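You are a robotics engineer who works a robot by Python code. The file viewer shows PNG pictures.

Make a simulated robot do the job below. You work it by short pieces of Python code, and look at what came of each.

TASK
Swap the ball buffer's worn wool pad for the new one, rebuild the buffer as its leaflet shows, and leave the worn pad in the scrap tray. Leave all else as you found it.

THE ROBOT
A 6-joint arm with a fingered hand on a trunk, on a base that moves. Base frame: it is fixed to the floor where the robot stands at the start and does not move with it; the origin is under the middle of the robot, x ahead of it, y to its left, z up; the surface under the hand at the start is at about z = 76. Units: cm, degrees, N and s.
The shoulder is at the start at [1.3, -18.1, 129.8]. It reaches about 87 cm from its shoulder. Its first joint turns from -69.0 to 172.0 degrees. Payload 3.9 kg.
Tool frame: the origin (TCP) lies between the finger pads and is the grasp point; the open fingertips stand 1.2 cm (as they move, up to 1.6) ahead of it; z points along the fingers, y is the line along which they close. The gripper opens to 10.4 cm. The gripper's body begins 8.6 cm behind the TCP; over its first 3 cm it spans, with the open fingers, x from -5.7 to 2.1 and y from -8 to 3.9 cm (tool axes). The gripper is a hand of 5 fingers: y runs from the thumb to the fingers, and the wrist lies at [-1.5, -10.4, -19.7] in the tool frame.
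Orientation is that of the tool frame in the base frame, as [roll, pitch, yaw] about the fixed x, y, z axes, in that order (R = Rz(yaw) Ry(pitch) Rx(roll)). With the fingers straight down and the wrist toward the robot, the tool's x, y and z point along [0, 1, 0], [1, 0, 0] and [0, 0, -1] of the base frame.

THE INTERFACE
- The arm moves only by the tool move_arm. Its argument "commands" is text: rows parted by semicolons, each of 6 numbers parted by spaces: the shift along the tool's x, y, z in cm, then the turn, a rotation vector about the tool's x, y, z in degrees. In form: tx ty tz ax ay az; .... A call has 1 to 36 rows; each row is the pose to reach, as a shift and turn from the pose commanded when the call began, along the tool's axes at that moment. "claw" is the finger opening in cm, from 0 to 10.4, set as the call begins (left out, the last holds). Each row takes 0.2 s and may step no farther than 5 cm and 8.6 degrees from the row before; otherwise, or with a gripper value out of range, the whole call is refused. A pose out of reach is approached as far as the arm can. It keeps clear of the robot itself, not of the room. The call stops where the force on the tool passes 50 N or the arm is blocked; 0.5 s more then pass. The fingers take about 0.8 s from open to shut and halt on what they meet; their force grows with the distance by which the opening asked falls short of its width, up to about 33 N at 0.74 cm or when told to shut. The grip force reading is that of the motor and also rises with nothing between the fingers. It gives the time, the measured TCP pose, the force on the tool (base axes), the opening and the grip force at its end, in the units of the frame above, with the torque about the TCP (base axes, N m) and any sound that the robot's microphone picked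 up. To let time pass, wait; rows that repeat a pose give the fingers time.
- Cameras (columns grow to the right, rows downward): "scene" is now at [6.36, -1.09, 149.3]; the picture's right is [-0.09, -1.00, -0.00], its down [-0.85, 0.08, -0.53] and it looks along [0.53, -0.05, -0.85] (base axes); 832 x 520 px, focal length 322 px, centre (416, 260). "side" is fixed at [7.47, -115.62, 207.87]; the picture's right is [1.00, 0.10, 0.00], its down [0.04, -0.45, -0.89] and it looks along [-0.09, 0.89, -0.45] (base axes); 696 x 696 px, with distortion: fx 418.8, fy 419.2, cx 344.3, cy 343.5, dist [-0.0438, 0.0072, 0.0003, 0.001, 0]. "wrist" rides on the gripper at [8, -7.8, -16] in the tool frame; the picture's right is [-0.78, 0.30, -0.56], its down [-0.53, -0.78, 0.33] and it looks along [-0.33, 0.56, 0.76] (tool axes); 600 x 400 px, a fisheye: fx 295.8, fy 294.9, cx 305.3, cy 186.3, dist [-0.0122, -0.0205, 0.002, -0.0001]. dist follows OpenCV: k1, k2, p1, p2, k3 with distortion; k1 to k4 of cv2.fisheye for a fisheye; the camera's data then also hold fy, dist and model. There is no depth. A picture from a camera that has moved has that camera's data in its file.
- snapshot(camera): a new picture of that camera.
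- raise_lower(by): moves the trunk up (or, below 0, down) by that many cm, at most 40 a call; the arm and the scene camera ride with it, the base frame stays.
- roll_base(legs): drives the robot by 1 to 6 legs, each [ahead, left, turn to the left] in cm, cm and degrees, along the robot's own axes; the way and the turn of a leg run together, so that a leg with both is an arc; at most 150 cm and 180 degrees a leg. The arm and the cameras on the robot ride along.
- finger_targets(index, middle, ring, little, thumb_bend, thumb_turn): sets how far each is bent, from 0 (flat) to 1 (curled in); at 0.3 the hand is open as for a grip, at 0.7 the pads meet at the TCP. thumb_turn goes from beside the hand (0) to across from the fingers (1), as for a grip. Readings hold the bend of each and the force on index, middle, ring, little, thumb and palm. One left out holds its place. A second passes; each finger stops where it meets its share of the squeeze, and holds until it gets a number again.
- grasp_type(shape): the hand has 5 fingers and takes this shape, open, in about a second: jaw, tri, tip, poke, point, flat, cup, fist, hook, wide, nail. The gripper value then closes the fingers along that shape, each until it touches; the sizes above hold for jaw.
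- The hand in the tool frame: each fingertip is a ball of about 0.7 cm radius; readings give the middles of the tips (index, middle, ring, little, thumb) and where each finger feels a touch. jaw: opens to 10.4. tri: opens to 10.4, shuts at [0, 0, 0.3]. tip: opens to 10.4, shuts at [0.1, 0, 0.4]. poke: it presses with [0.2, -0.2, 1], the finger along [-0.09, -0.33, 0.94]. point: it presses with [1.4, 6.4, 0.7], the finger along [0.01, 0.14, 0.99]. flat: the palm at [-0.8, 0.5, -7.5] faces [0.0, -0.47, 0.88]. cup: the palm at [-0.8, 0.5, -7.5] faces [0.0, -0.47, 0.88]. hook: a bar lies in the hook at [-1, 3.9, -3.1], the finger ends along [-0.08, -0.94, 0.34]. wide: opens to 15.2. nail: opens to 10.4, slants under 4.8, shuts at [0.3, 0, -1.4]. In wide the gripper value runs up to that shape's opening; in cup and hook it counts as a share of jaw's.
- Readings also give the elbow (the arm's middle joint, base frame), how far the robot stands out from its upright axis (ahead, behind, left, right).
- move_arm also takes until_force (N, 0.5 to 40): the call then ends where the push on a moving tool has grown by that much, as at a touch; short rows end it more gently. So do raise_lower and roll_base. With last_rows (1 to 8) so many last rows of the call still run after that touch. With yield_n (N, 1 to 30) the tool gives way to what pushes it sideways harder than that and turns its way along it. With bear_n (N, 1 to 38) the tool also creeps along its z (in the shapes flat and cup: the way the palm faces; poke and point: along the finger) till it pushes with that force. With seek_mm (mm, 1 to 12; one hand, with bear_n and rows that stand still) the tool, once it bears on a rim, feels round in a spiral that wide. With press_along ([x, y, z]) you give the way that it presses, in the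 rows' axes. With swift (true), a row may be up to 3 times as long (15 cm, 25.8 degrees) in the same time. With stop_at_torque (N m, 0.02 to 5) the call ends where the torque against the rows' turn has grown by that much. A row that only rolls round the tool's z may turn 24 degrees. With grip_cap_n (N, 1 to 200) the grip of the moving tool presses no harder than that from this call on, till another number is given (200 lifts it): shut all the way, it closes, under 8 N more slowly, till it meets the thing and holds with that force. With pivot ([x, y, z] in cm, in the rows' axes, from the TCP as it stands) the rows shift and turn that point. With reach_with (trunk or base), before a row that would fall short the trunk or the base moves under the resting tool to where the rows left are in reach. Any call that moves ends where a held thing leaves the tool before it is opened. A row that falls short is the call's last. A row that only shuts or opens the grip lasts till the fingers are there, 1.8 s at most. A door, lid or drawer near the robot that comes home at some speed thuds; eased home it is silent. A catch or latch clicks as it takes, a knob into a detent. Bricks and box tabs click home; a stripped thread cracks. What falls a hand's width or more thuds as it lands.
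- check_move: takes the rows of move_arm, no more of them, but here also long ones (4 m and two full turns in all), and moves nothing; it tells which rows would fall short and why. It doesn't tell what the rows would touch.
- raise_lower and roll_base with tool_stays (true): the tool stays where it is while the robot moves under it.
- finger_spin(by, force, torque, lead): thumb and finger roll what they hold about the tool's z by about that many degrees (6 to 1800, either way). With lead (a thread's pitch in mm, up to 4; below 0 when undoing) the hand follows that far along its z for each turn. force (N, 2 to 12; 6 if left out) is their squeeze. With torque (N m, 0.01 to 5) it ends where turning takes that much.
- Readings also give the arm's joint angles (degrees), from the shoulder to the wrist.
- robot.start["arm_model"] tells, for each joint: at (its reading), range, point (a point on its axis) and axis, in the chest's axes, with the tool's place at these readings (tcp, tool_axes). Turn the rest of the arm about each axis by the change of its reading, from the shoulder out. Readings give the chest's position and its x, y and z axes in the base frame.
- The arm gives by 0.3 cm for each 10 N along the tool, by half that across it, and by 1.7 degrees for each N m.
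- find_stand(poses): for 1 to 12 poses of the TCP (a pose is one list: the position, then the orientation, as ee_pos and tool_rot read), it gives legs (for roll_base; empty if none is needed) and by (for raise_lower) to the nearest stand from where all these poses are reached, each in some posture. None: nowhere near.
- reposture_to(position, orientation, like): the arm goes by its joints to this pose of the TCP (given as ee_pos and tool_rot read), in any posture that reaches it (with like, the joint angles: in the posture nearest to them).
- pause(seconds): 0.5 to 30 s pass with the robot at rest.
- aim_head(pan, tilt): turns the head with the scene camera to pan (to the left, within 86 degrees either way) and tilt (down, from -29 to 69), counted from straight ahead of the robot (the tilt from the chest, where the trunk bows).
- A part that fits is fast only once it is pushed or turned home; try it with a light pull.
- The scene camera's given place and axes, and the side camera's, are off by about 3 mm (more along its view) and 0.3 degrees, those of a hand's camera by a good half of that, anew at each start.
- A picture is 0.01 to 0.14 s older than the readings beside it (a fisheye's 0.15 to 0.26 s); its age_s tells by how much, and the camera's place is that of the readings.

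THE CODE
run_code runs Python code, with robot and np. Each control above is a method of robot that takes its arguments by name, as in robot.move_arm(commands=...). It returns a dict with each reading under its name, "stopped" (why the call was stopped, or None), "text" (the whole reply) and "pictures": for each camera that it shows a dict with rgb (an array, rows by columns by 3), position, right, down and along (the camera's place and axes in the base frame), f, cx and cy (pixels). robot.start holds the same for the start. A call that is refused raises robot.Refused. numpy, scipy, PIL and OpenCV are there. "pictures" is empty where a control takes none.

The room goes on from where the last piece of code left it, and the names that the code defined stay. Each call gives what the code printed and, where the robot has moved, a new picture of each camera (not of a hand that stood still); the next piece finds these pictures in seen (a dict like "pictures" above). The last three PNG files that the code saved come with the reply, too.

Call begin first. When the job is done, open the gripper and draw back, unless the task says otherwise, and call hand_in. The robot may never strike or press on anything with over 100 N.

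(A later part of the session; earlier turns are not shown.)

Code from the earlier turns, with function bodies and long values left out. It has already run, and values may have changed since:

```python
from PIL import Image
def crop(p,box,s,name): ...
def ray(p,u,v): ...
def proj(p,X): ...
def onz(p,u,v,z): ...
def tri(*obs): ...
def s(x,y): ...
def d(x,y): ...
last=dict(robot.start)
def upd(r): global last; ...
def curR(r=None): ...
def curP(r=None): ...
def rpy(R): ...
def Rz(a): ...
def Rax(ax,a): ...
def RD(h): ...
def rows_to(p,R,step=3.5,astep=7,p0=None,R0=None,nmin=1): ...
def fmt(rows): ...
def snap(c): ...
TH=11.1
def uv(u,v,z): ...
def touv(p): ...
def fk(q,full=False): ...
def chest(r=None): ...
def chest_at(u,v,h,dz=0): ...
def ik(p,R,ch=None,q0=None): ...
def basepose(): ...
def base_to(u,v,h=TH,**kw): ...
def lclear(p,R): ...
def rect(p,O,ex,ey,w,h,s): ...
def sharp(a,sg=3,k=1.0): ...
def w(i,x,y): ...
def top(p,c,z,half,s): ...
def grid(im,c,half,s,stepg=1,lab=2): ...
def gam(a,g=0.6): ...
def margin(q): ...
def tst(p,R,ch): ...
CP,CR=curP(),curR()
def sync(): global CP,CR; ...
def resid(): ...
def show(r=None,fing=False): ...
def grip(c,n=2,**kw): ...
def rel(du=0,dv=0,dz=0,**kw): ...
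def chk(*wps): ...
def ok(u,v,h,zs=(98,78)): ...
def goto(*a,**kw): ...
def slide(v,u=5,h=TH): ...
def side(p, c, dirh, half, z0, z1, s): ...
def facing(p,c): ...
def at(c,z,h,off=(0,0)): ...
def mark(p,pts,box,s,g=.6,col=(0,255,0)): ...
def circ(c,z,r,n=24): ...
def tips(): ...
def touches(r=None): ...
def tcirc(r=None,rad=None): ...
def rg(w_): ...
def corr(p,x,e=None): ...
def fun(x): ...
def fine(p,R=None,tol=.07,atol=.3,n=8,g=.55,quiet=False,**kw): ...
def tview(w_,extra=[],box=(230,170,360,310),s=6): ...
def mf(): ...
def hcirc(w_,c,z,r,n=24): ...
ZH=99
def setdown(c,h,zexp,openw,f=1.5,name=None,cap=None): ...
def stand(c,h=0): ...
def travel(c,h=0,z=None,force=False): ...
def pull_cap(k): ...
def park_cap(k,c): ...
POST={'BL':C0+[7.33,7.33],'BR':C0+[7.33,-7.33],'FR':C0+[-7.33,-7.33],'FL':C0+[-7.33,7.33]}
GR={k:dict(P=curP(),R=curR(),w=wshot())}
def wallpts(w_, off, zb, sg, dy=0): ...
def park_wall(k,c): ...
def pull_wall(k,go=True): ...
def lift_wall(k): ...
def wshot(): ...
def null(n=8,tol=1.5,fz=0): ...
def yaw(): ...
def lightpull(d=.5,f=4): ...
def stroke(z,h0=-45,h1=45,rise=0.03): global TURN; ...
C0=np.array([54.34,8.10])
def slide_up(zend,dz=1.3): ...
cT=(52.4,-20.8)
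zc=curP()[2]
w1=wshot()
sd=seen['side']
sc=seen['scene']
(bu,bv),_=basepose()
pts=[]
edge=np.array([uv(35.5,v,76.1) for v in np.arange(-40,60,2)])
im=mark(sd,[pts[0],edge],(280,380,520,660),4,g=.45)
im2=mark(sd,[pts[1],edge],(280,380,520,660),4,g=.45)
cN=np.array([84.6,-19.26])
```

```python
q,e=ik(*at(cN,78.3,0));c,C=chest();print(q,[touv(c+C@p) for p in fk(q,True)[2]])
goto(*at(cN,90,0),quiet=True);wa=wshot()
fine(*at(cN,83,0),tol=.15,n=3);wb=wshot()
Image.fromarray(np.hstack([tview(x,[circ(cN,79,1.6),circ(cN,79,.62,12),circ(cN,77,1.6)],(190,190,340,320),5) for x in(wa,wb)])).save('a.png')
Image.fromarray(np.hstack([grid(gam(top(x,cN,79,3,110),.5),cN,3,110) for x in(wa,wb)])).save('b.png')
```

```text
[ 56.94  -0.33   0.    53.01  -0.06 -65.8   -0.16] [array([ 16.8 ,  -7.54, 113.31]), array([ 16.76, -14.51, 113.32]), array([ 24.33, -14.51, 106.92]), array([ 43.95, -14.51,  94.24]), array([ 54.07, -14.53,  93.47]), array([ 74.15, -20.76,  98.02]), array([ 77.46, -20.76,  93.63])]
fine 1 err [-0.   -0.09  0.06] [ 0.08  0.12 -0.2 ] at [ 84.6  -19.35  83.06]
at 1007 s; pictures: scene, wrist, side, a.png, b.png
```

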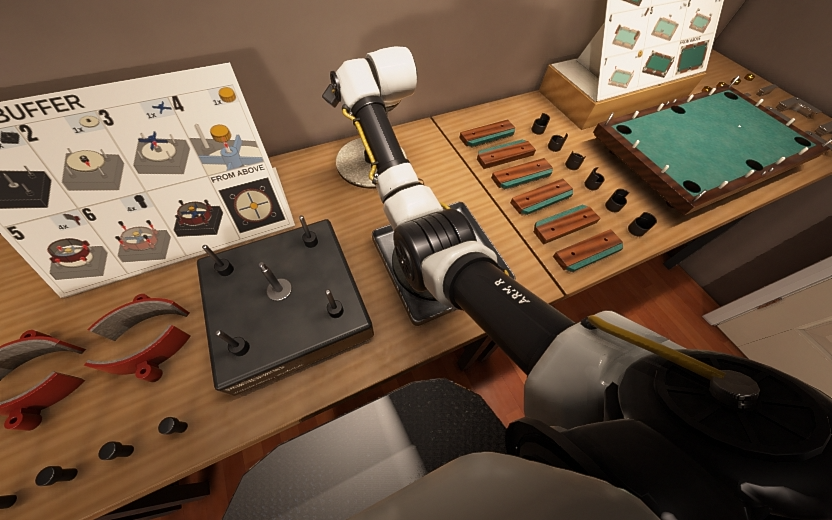

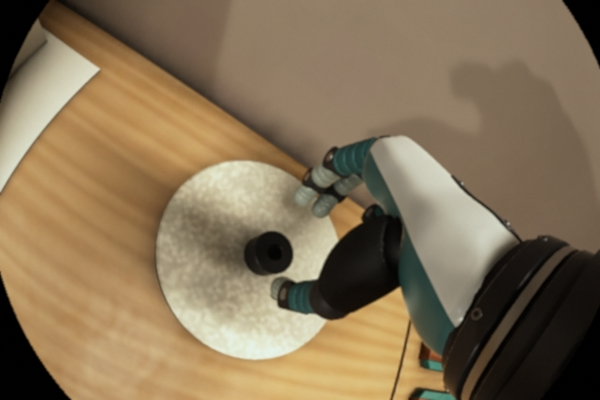

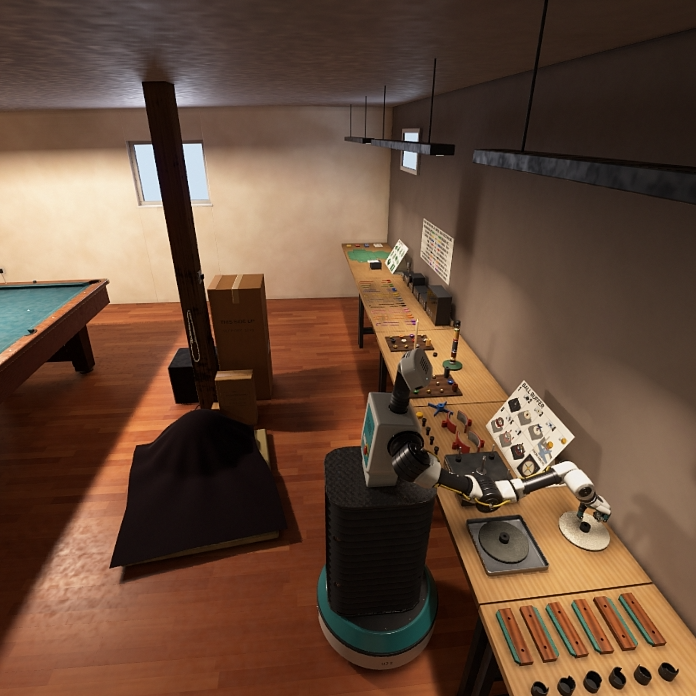

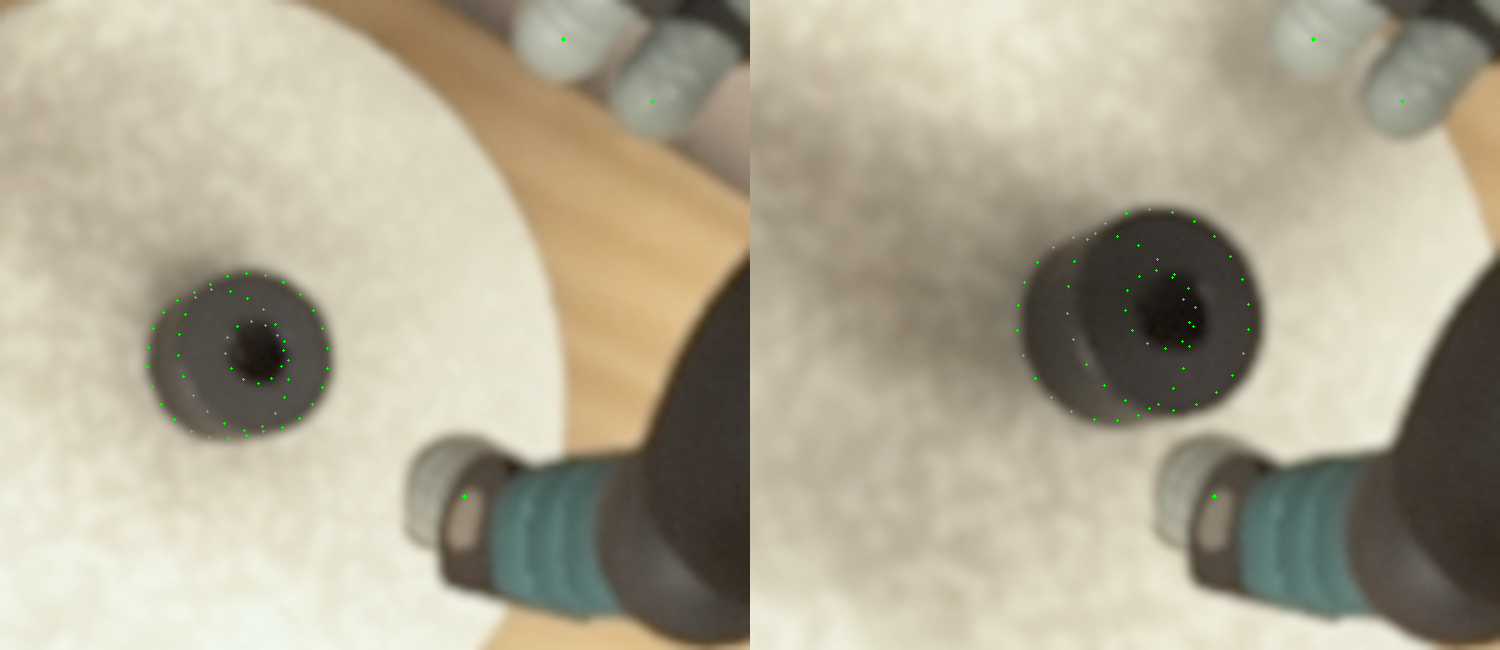

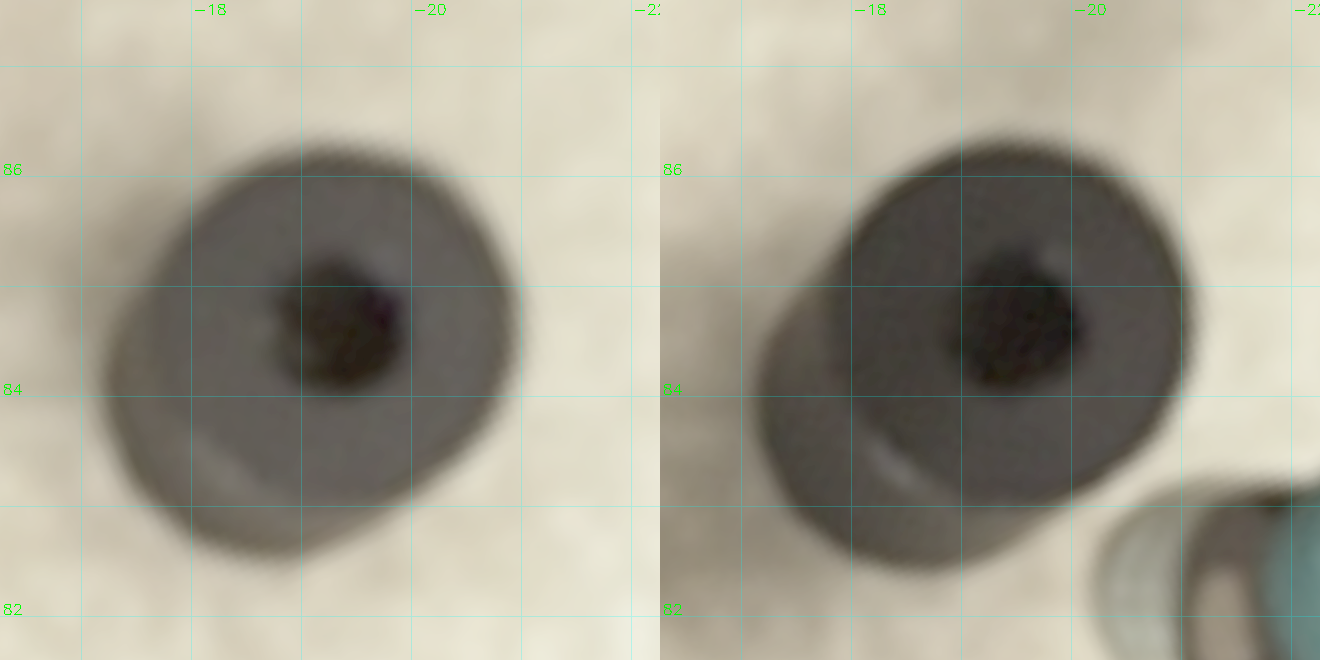

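```python
cN=np.array([84.6,-19.32])
r=goto(at(cN,78.75,0,(0,.08))[0]+(CP-curP()),step=.4,until_force=3)
fine(*at(cN,78.75,0,(0,.08)))
w0=wshot()
grip(0,n=7,grip_cap_n=18);print(mf())
w1=wshot();zg=w1['P'][2]
r=rel(dz=3.0,step=.3,until_force=10,fing=True);print(mf())
w2=wshot()
Image.fromarray(np.hstack([tview(x,[hcirc(x,(0,0),-.45,1.6),hcirc(x,(0,0),-.45,.62,12),hcirc(x,(0,0),1.6,8.7,60)],(150,120,400,380),3.5) for x in(w1,w2)])).save('a.png')
print(zg)
```

```text
t 1009.4 uvz [ 84.69 -19.23  78.5 ] yaw -0.2 res [-0.02 -0.07 -0.17] [ 0.2 -0.1 -0.3] F [-0.4 -0.6  0. ] T [-0.01, 0.0, -0.05] gap 5.18 gf 0.0 
fine 7 err [-0.09 -0.04  0.02] [-0.  0. -0.] at [ 84.43 -19.36  78.77]
t 1017.2 uvz [ 84.45 -19.35  78.78] yaw 0.1 res [-0.04  0.   -0.1 ] [ 0.1 -0.1 -0.2] F [ 0.3 -0.3 -0.5] T [0.02, -0.01, 0.05] gap 2.38 gf 12.3 
    mean force: [-0.03, -0.12, 0.28]
    finger forces: [6.4, 6.5, 0.1, 0.0, 11.5, 0.0]
    fingertips: [[0.86, 1.84, 0.41], [-0.87, 1.72, 0.45], [-2.51, -0.59, -6.44], [-3.79, -0.67, -6.96], [0.02, -2.25, 0.33]]
    touch: [[0.64, 1.36, 0.41], [-0.69, 1.27, 0.42], -, -, [0.23, -1.75, 0.29]]
[ 0.33 -0.27  0.11]
t 1020.7 uvz [ 84.44 -19.31  81.77] yaw -0.0 res [-0.05  0.04 -0.11] [ 0.1 -0.1 -0.3] F [ 0.4  0.2 -1.7] T [-0.03, 0.02, -0.04] gap 2.28 gf 18.2 
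    finger forces: [8.8, 8.0, 0.1, 0.0, 15.3, 0.0]
    fingertips: [[0.91, 1.85, 0.42], [-0.87, 1.72, 0.45], [-2.52, -0.44, -6.58], [-3.79, -0.67, -6.96], [0.15, -2.2, 0.27]]
    touch: [[0.65, 1.38, 0.38], [-0.6, 1.39, 0.45], -, -, [0.2, -1.71, 0.36]]
[ 0.14  0.15 -2.09]
78.7819515737963
at 1022 s; pictures: scene, wrist, side, a.png
```

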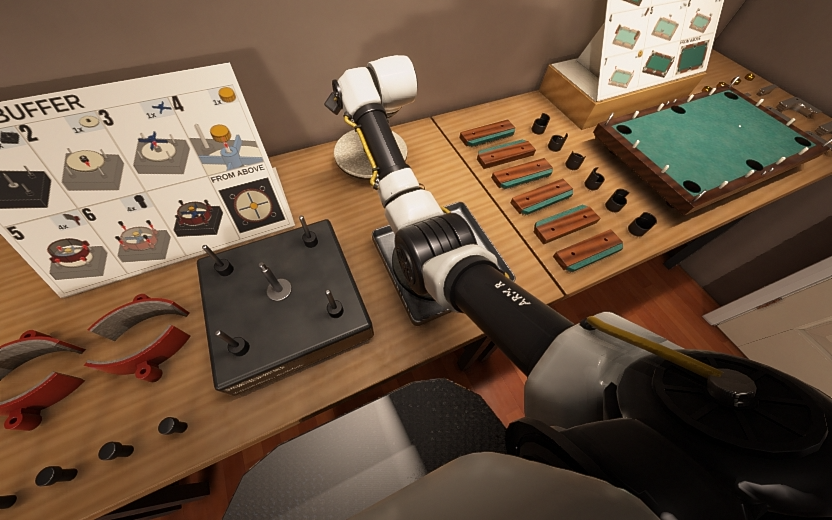

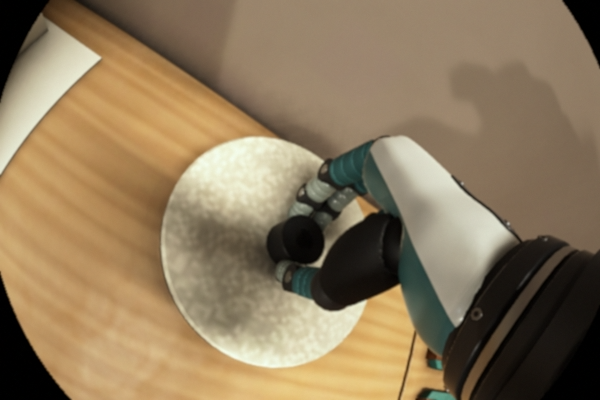

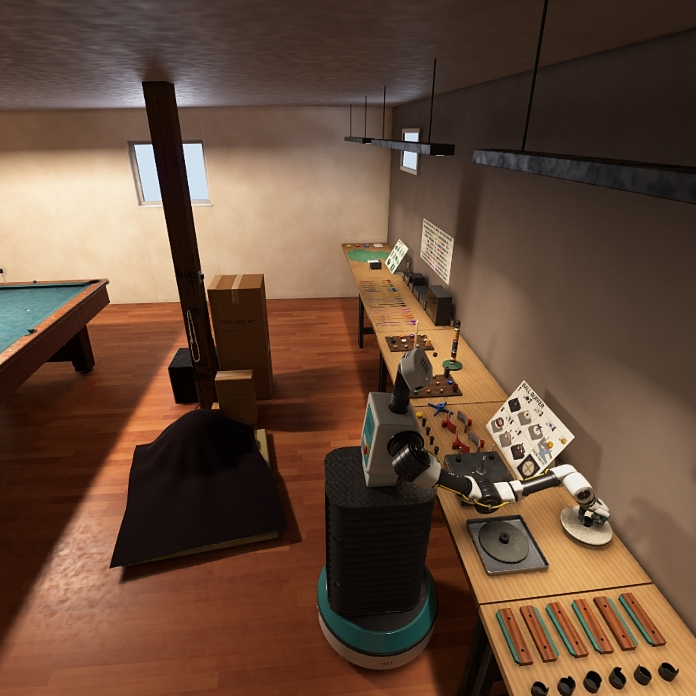

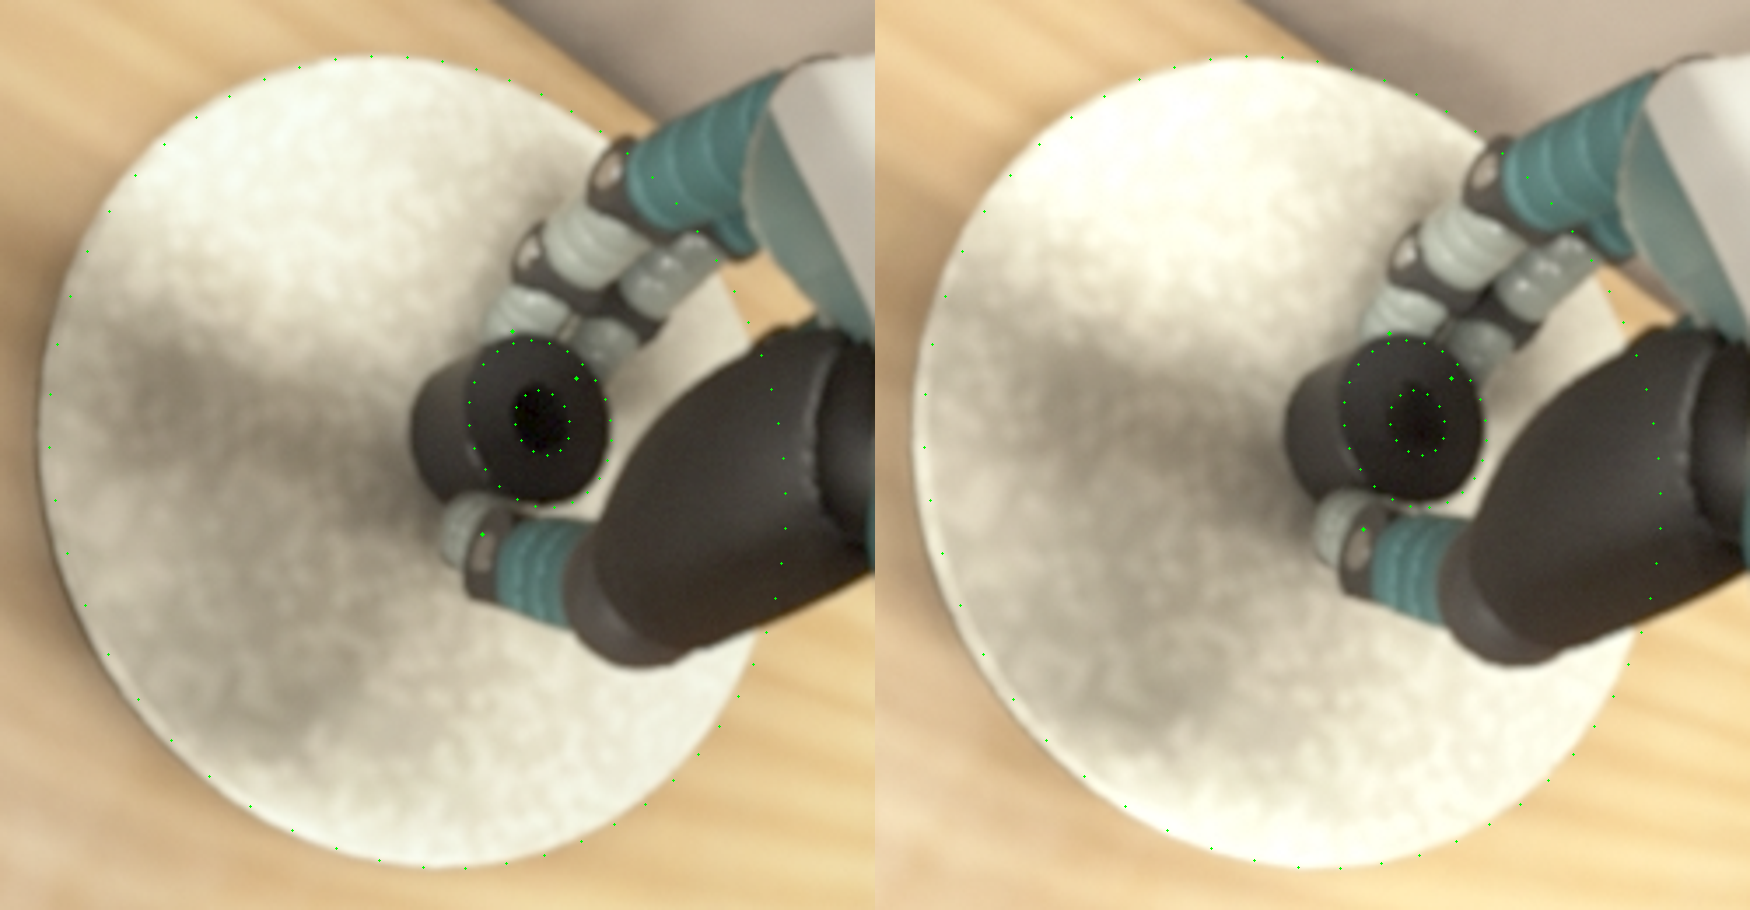

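```python
goto(*at((80,-19.3),92,0),quiet=True,step=2.5)
goto(*at((70,-22),ZH,0),quiet=True,step=2.5)
r=upd(robot.raise_lower(by=16,tool_stays=True));sync();show()
goto(*at((62.5,-30),ZH,0),quiet=True,step=2.5)
slide(3.5,4.3)
travel(C0,0,force=True)
fine(*at(C0,96,0,(.07,.03)),tol=.1)
w1=wshot()
Image.fromarray(tview(w1,[hcirc(w1,(0,0),-.45,1.6),hcirc(w1,(0,0),-.45,.62,12),hcirc(w1,(0,0),1.6,8.7,60)]+[circ(POST[k],90.1,.4,8) for k in POST],(110,100,400,390),3.5)).save('a.png')
```

```text
t 1025.4 uvz [ 69.89 -22.07  98.58] yaw -0.0 res [0. 0. 0.] [0. 0. 0.] F [-0.   0.3 -2. ] T [0.05, 0.01, 0.01] gap 2.25 gf 18.0 
    touch: [[0.72, 1.44, 0.4], [-0.67, 1.29, 0.36], -, -, [0.07, -1.66, 0.29]]
    out of reach, approached as far as the arm can: row 1
t 1026.1 uvz [ 69.78 -22.39  98.44] yaw -0.0 res [ 7.28  7.61 -0.56] [-0.  -0.5  0. ] F [ 0.  -0.8 -0.8] T [-0.02, -0.01, 0.01] gap 2.25 gf 18.4 
    touch: [[0.67, 1.43, 0.37], [-0.77, 1.29, 0.44], -, -, [0.14, -1.71, 0.31]]
    out of reach, approached as far as the arm can: row 1 (row 1: joint 5 at its end (1 is at the shoulder); short by 1.7 cm and 0.0 degrees)
!!! SHORT
t 1026.1 uvz [ 69.78 -22.39  98.44] yaw -0.0 res [ 7.28  7.61 -0.56] [-0.  -0.5  0. ] F [ 0.  -0.8 -0.8] T [-0.02, -0.01, 0.01] gap 2.25 gf 18.4 
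    touch: [[0.67, 1.43, 0.37], [-0.77, 1.29, 0.44], -, -, [0.14, -1.71, 0.31]]
    out of reach, approached as far as the arm can: row 1 (row 1: joint 5 at its end (1 is at the shoulder); short by 1.7 cm and 0.0 degrees)
Traceback (most recent call last):
  File "code62", line 5, in <module>
    goto(*at((62.5,-30),ZH,0),quiet=True,step=2.5)
    ~~~~^^^^^^^^^^^^^^^^^^^^^^^^^^^^^^^^^^^^^^^^^^
  File "code16", line 7, in goto
    print('!!! SHORT');show(r);sync(); raise RuntimeError('short')
                                       ^^^^^^^^^^^^^^^^^^^^^^^^^^^
RuntimeError: short
at 1026 s; pictures: scene, wrist, side
```

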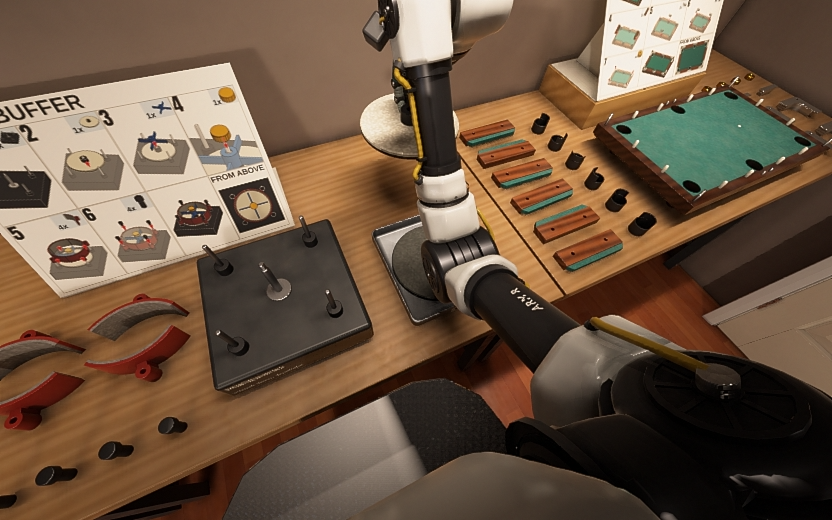

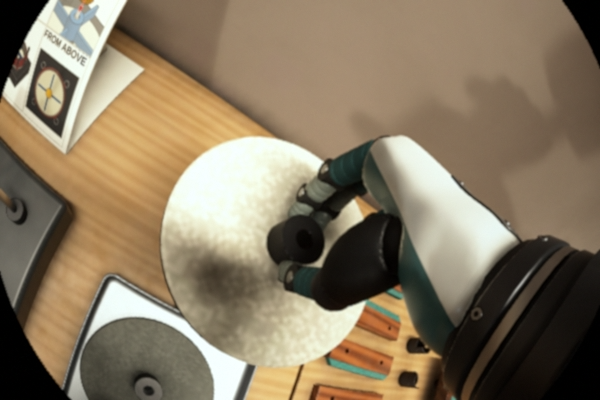

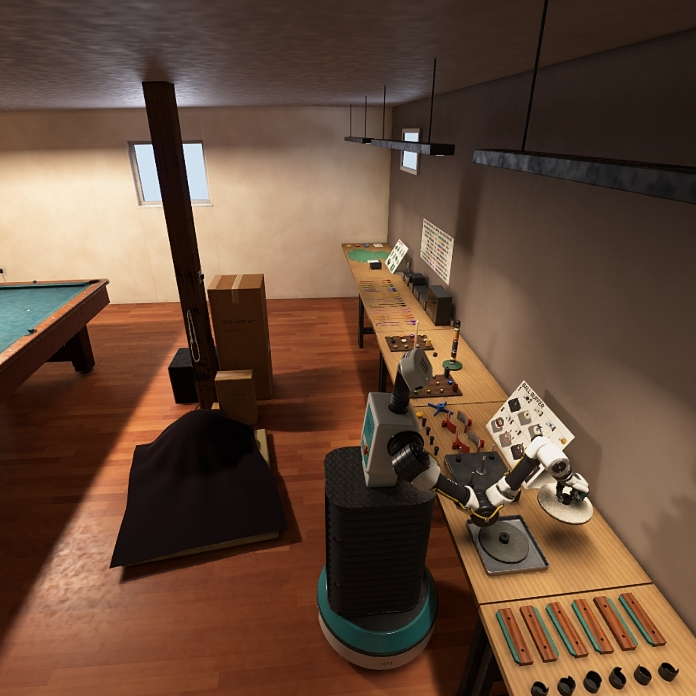

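```python
print(last['joint angles'],last['trunk travel left (down, up)'])
r=upd(robot.raise_lower(by=float(last['trunk travel left (down, up)'][1]-5.7)));sync();show()
goto(*at((70,-24),102,0),quiet=True,step=2.5)
goto(*at((62.5,-30),ZH,0),quiet=True,step=2.5)
slide(3.5,4.3)
travel(C0,0,force=True)
fine(*at(C0,96,0,(.07,.03)),tol=.1)
w1=wshot()
Image.fromarray(tview(w1,[hcirc(w1,(0,0),-.45,1.6),hcirc(w1,(0,0),-.45,.62,12),hcirc(w1,(0,0),1.6,8.7,60)]+[circ(POST[k],90.1,.4,8) for k in POST],(110,100,400,390),3.5)).save('a.png')
```

```text
[53.2, 4.9, 0.0, 106.6, 5.4, -115.1, 1.1] [-24.0, 21.7]
t 1028.7 uvz [ 69.68 -22.37 114.43] yaw -0.1 res [0. 0. 0.] [0. 0. 0.] F [ 0.  -0.5 -1.2] T [-0.04, 0.02, 0.01] gap 2.27 gf 18.3 
    touch: [[0.75, 1.44, 0.42], [-0.69, 1.22, 0.47], -, -, [0.19, -1.68, 0.37]]
base (array([4.42, 3.18]), 10.9) None
base (array([ 4.19, 42.55]), 10.6) None
fine 7 err [ 0.06 -0.08  0.01] [-0.02  0.1   0.1 ] at [54.37  7.95 96.01]
at 1045 s; pictures: scene, wrist, side, a.png
```

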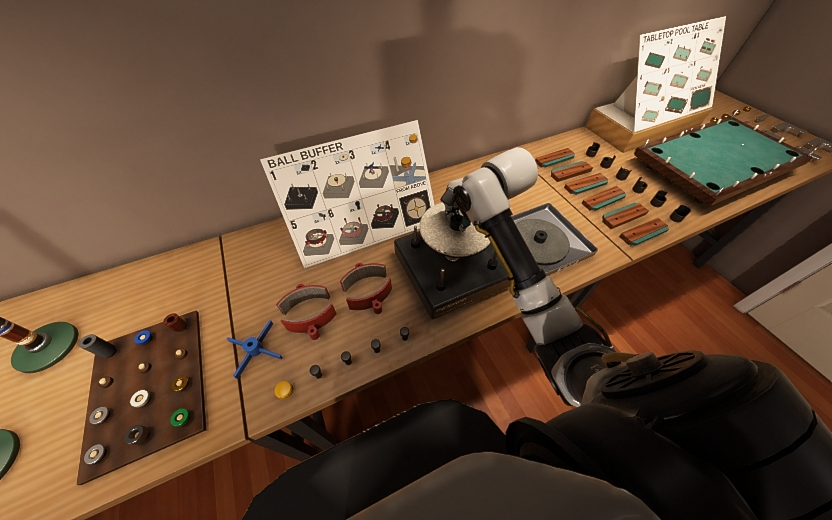

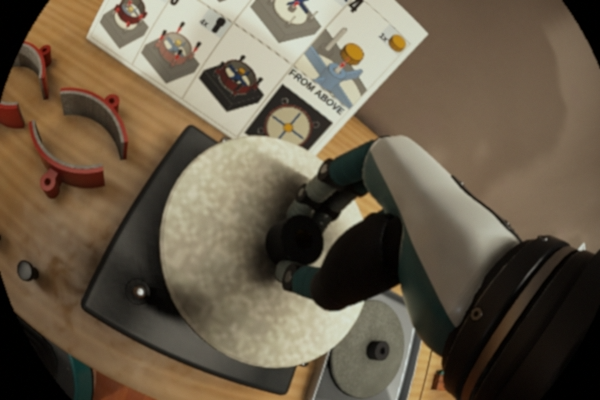

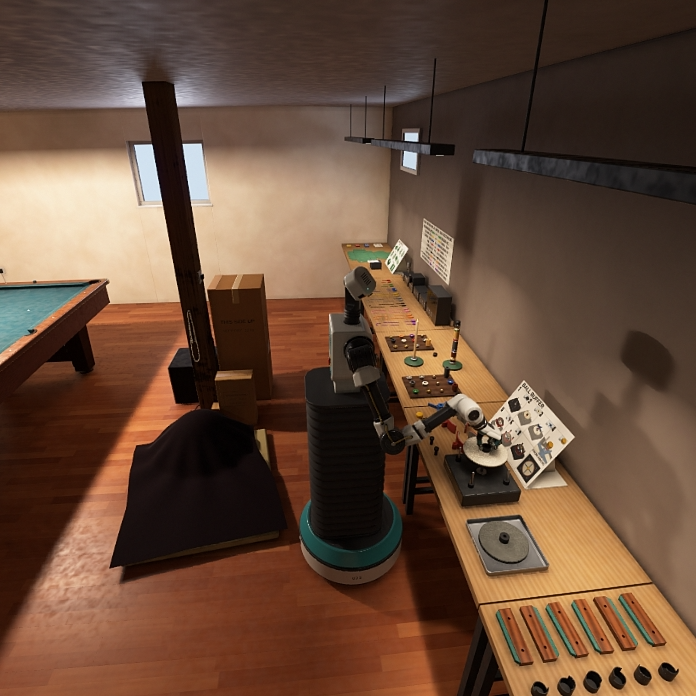

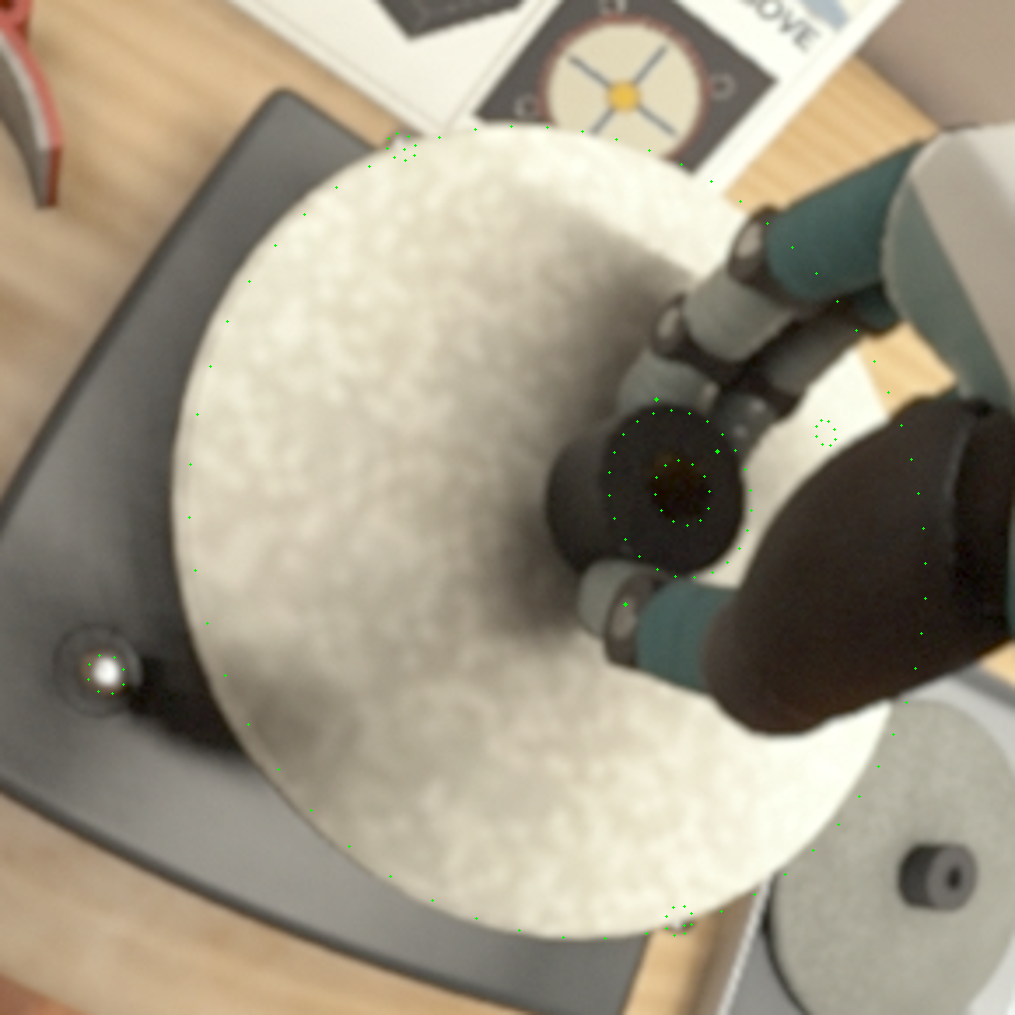

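```python
def heard(r): return [l for l in r['text'].split('\n') if 'heard' in l]
def down(zend,dz=.6,f=4,step=.15,k=.03):
    """descend to measured z=zend; returns True if a push stops it"""
    for i in range(40):
        if curP()[2]<zend+.03: return False
        r=rel(dz=-min(dz,curP()[2]-zend+.05),step=step,until_force=f,quiet=True);hh=heard(r);st=r['stopped'];F=mf()
        print(touv(curP()),F,np.array(last['ft_torque']),'STOP' if st else '',hh or '')
        if np.hypot(*F[:2])>1.0: rel(du=np.clip(F[0]*k,-.15,.15),dv=np.clip(F[1]*k,-.15,.15),quiet=True)
        if st: return True
    return False
fine(*at(C0,94.7,0,(.13,.02)),tol=.07)
b=down(91.5)
w1=wshot()
Image.fromarray(tview(w1,[hcirc(w1,(0,0),-.45,1.6),hcirc(w1,(0,0),1.6,8.7,60),circ(C0,91.5,.4,8)]+[circ(POST[k],90.1,.4,8) for k in POST],(110,100,400,390),3.5)).save('a.png')
```

```text
fine 7 err [-0.01  0.15 -0.16] [-0.18 -0.14  0.  ] at [54.31  8.12 94.54]
[54.25  7.91 94.07] [ 0.17 -0.36 -1.27] [0.   0.   0.03]  
[54.33  8.06 93.5 ] [ 0.26 -0.04 -1.64] [-0.02  0.   -0.01]  
[54.19  8.01 92.97] [-0.28 -0.55  0.02] [ 0.   -0.02 -0.02]  
[54.18  8.02 92.96] [-0.21 -0.39  0.54] [ 0.   -0.04  0.03] STOP
at 1058 s; pictures: scene, wrist, side, a.png
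```

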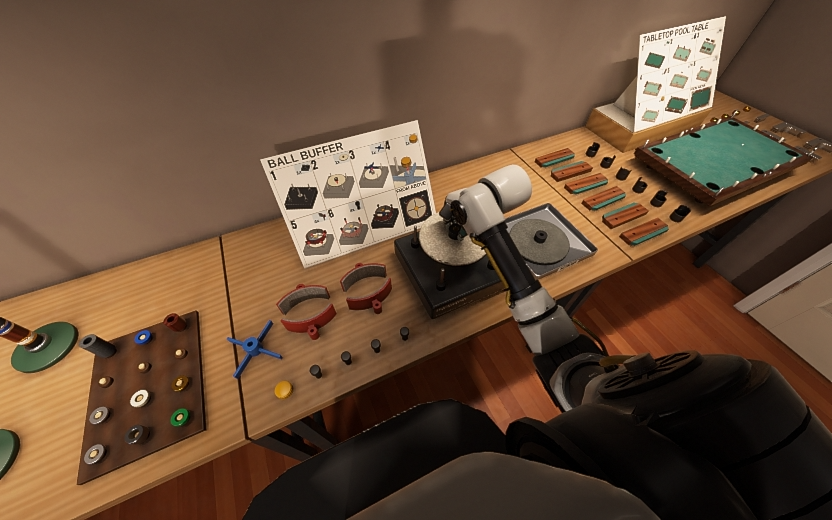

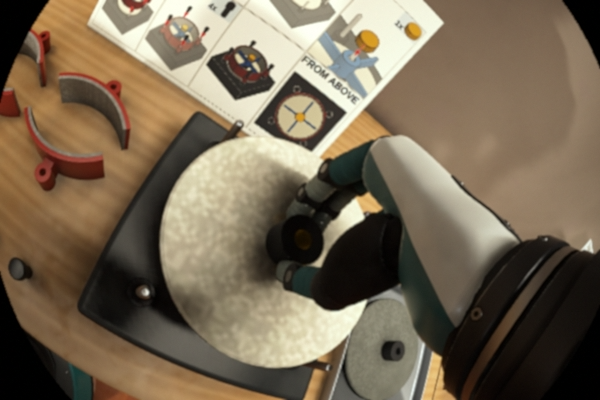

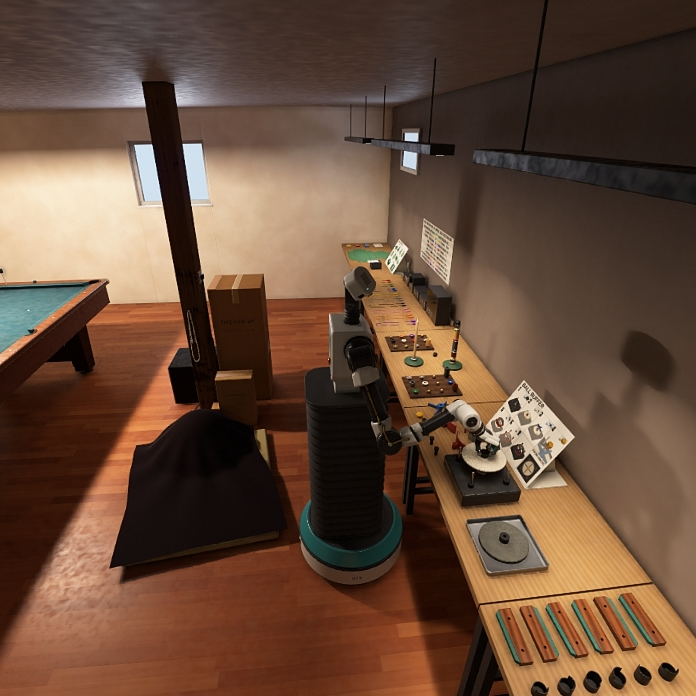

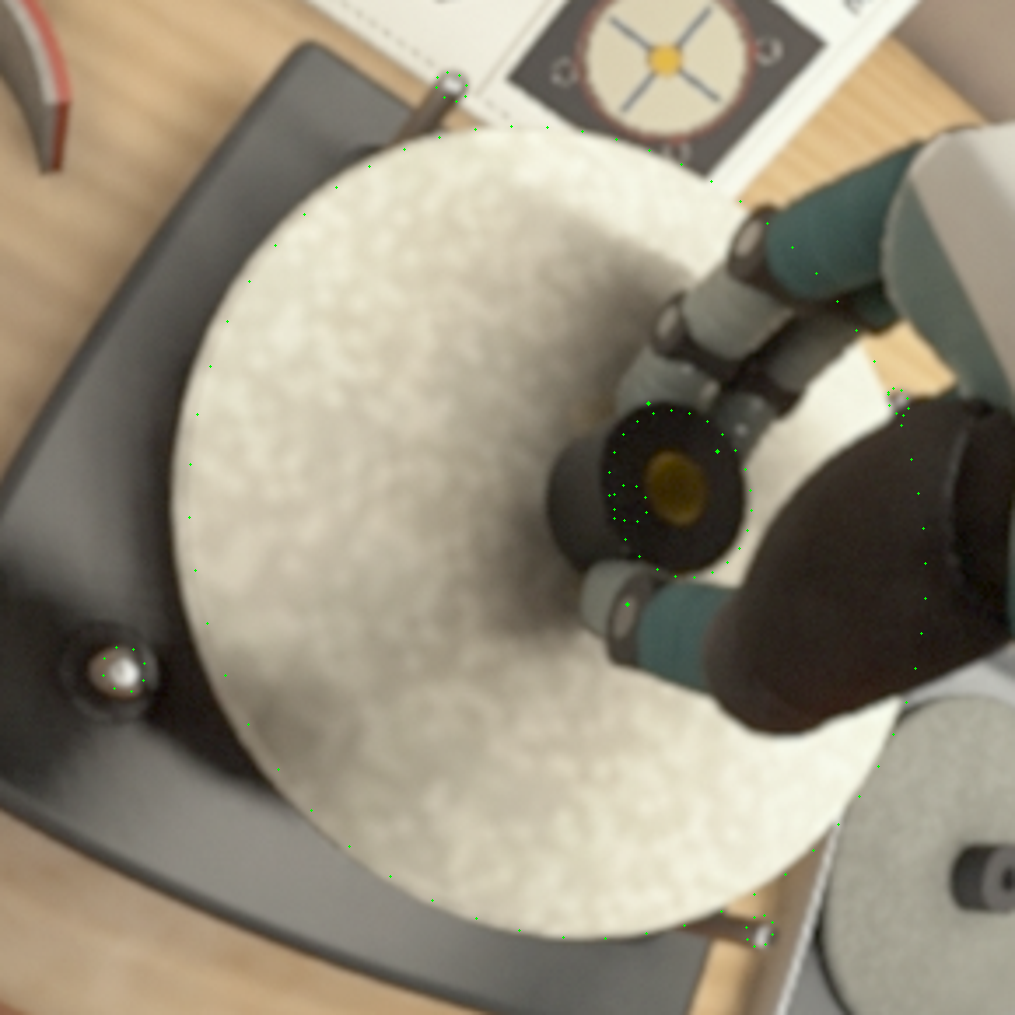

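```python
print(touv(w1['P']))
rel(du=.15,dv=-.04,dz=.1,hold=1);print(mf())
b=down(91.5,f=5)
```

```text
[54.17  8.08 93.01]
t 1058.7 uvz [54.38  7.98 93.09] yaw -0.1 res [0.06 0.01 0.03] [ 0.1  0.  -0. ] F [ 0.6  0.4 -2.4] T [0.0, 0.02, 0.01] gap 2.22 gf 18.3 
    touch: [[0.7, 1.36, 0.47], [-0.74, 1.12, 0.4], -, -, [0.13, -1.68, 0.34]]
[-0.35  0.16 -1.78]
[54.34  8.1  92.4 ] [ 0.47 -1.45 -1.55] [-0.02  0.01 -0.02]  
[54.44  7.97 91.66] [-0.57 -1.59 -1.18] [-0.02  0.01  0.01]  
[54.42  7.97 91.73] [ 0.96 -1.04 -1.42] [-0.04 -0.04  0.05]  
[54.41  7.95 91.53] [-0.19 -0.43 -1.56] [-0.03 -0.01 -0.02]  
[54.32  7.94 91.31] [-0.33 -0.89 -1.16] [-0.05 -0.01 -0.01]
at 1068 s; pictures: scene, wrist, side
```

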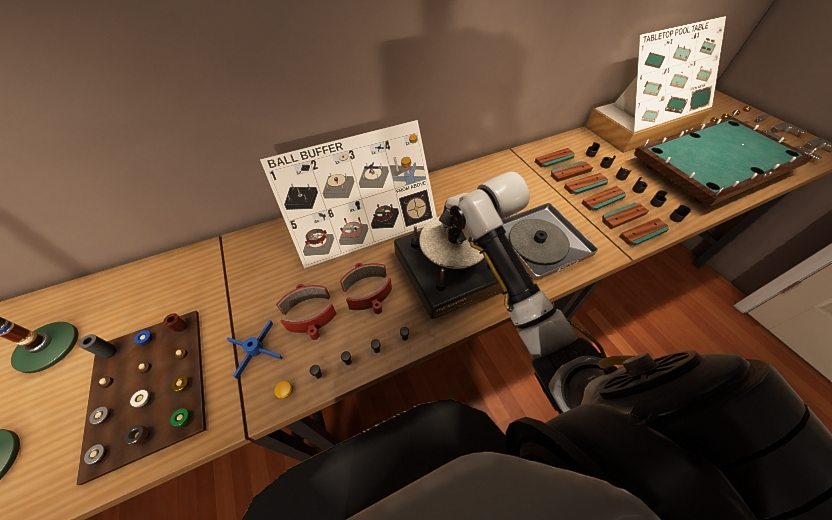

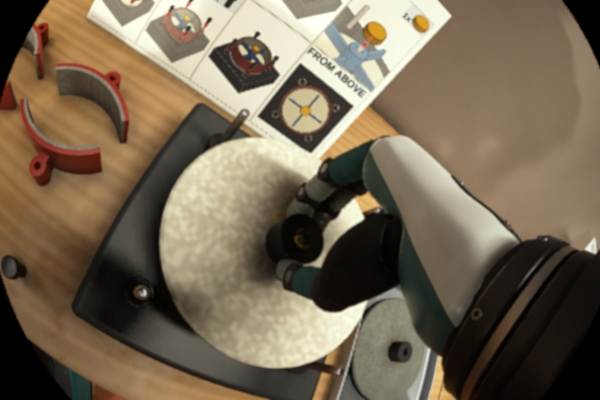

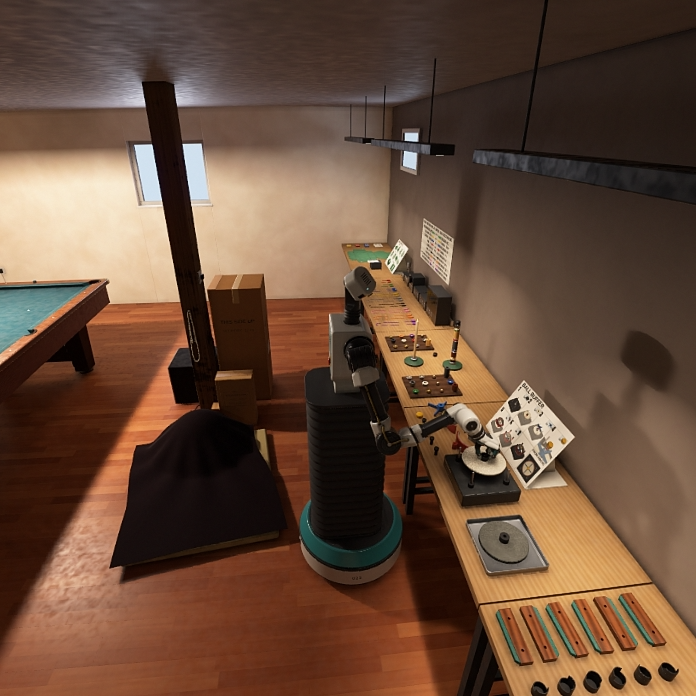

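```python
b=down(85.6,dz=1.1,f=6,step=.2)
print(b)
r=rel(dz=-.6,step=.1,until_force=8,fing=True);print(mf())
w1=wshot();print(touv(w1['P']))
Image.fromarray(np.hstack([tview(x,[circ(C0,86.6,1.6),circ(C0,84.55,8.7,60),circ(C0,91.5,.4,8)],(140,110,400,390),3.3) for x in(GR['pad']['w'],w1)])).save('a.png')
```

```text
[54.33  7.94 90.19] [-1.13 -1.11 -1.25] [ 0.    0.   -0.02]  
[54.38  7.87 89.11] [-2.05 -0.15 -1.47] [-0.01  0.01 -0.02]  
[54.39  7.79 88.03] [ 0.2  -0.33 -1.6 ] [0.02 0.01 0.01]  
[54.38  7.89 86.93] [ 0.63 -0.63 -1.67] [-0.01 -0.01 -0.03]  
[54.42  7.93 86.2 ] [ 0.34 -0.94  2.67] [-0.01  0.01  0.05]  
[54.42  7.86 86.22] [ 1.53 -2.92  1.06] [-0.01 -0.05  0.05] STOP 
True
t 1084.9 uvz [54.39  7.84 86.1 ] yaw -0.0 res [-0.09  0.07  0.48] [ 0.  -0.1 -0. ] F [-0.4 -0.4  1.2] T [0.01, 0.02, 0.0] gap 2.29 gf 17.6 STOP stopped in row 6: the force on the tool changed by as much as was asked; the commanded pose now lies on the row's line, as far along as the tool got
    finger forces: [11.8, 7.2, 0.0, 0.0, 16.3, 0.0]
    fingertips: [[0.76, 1.79, 0.34], [-0.76, 1.51, 0.48], [-2.52, -0.44, -6.58], [-3.79, -0.67, -6.96], [0.14, -2.22, 0.29]]
    touch: [[0.78, 1.41, 0.28], [-0.58, 1.19, 0.45], -, -, [0.2, -1.77, 0.34]]
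    stopped in row 6: the force on the tool changed by as much as was asked; the commanded pose now lies on the row's line, as far along as the tool got
[ 0.34 -1.18  1.3 ]
[54.39  7.78 86.08]
at 1086 s; pictures: scene, wrist, side, a.png
```

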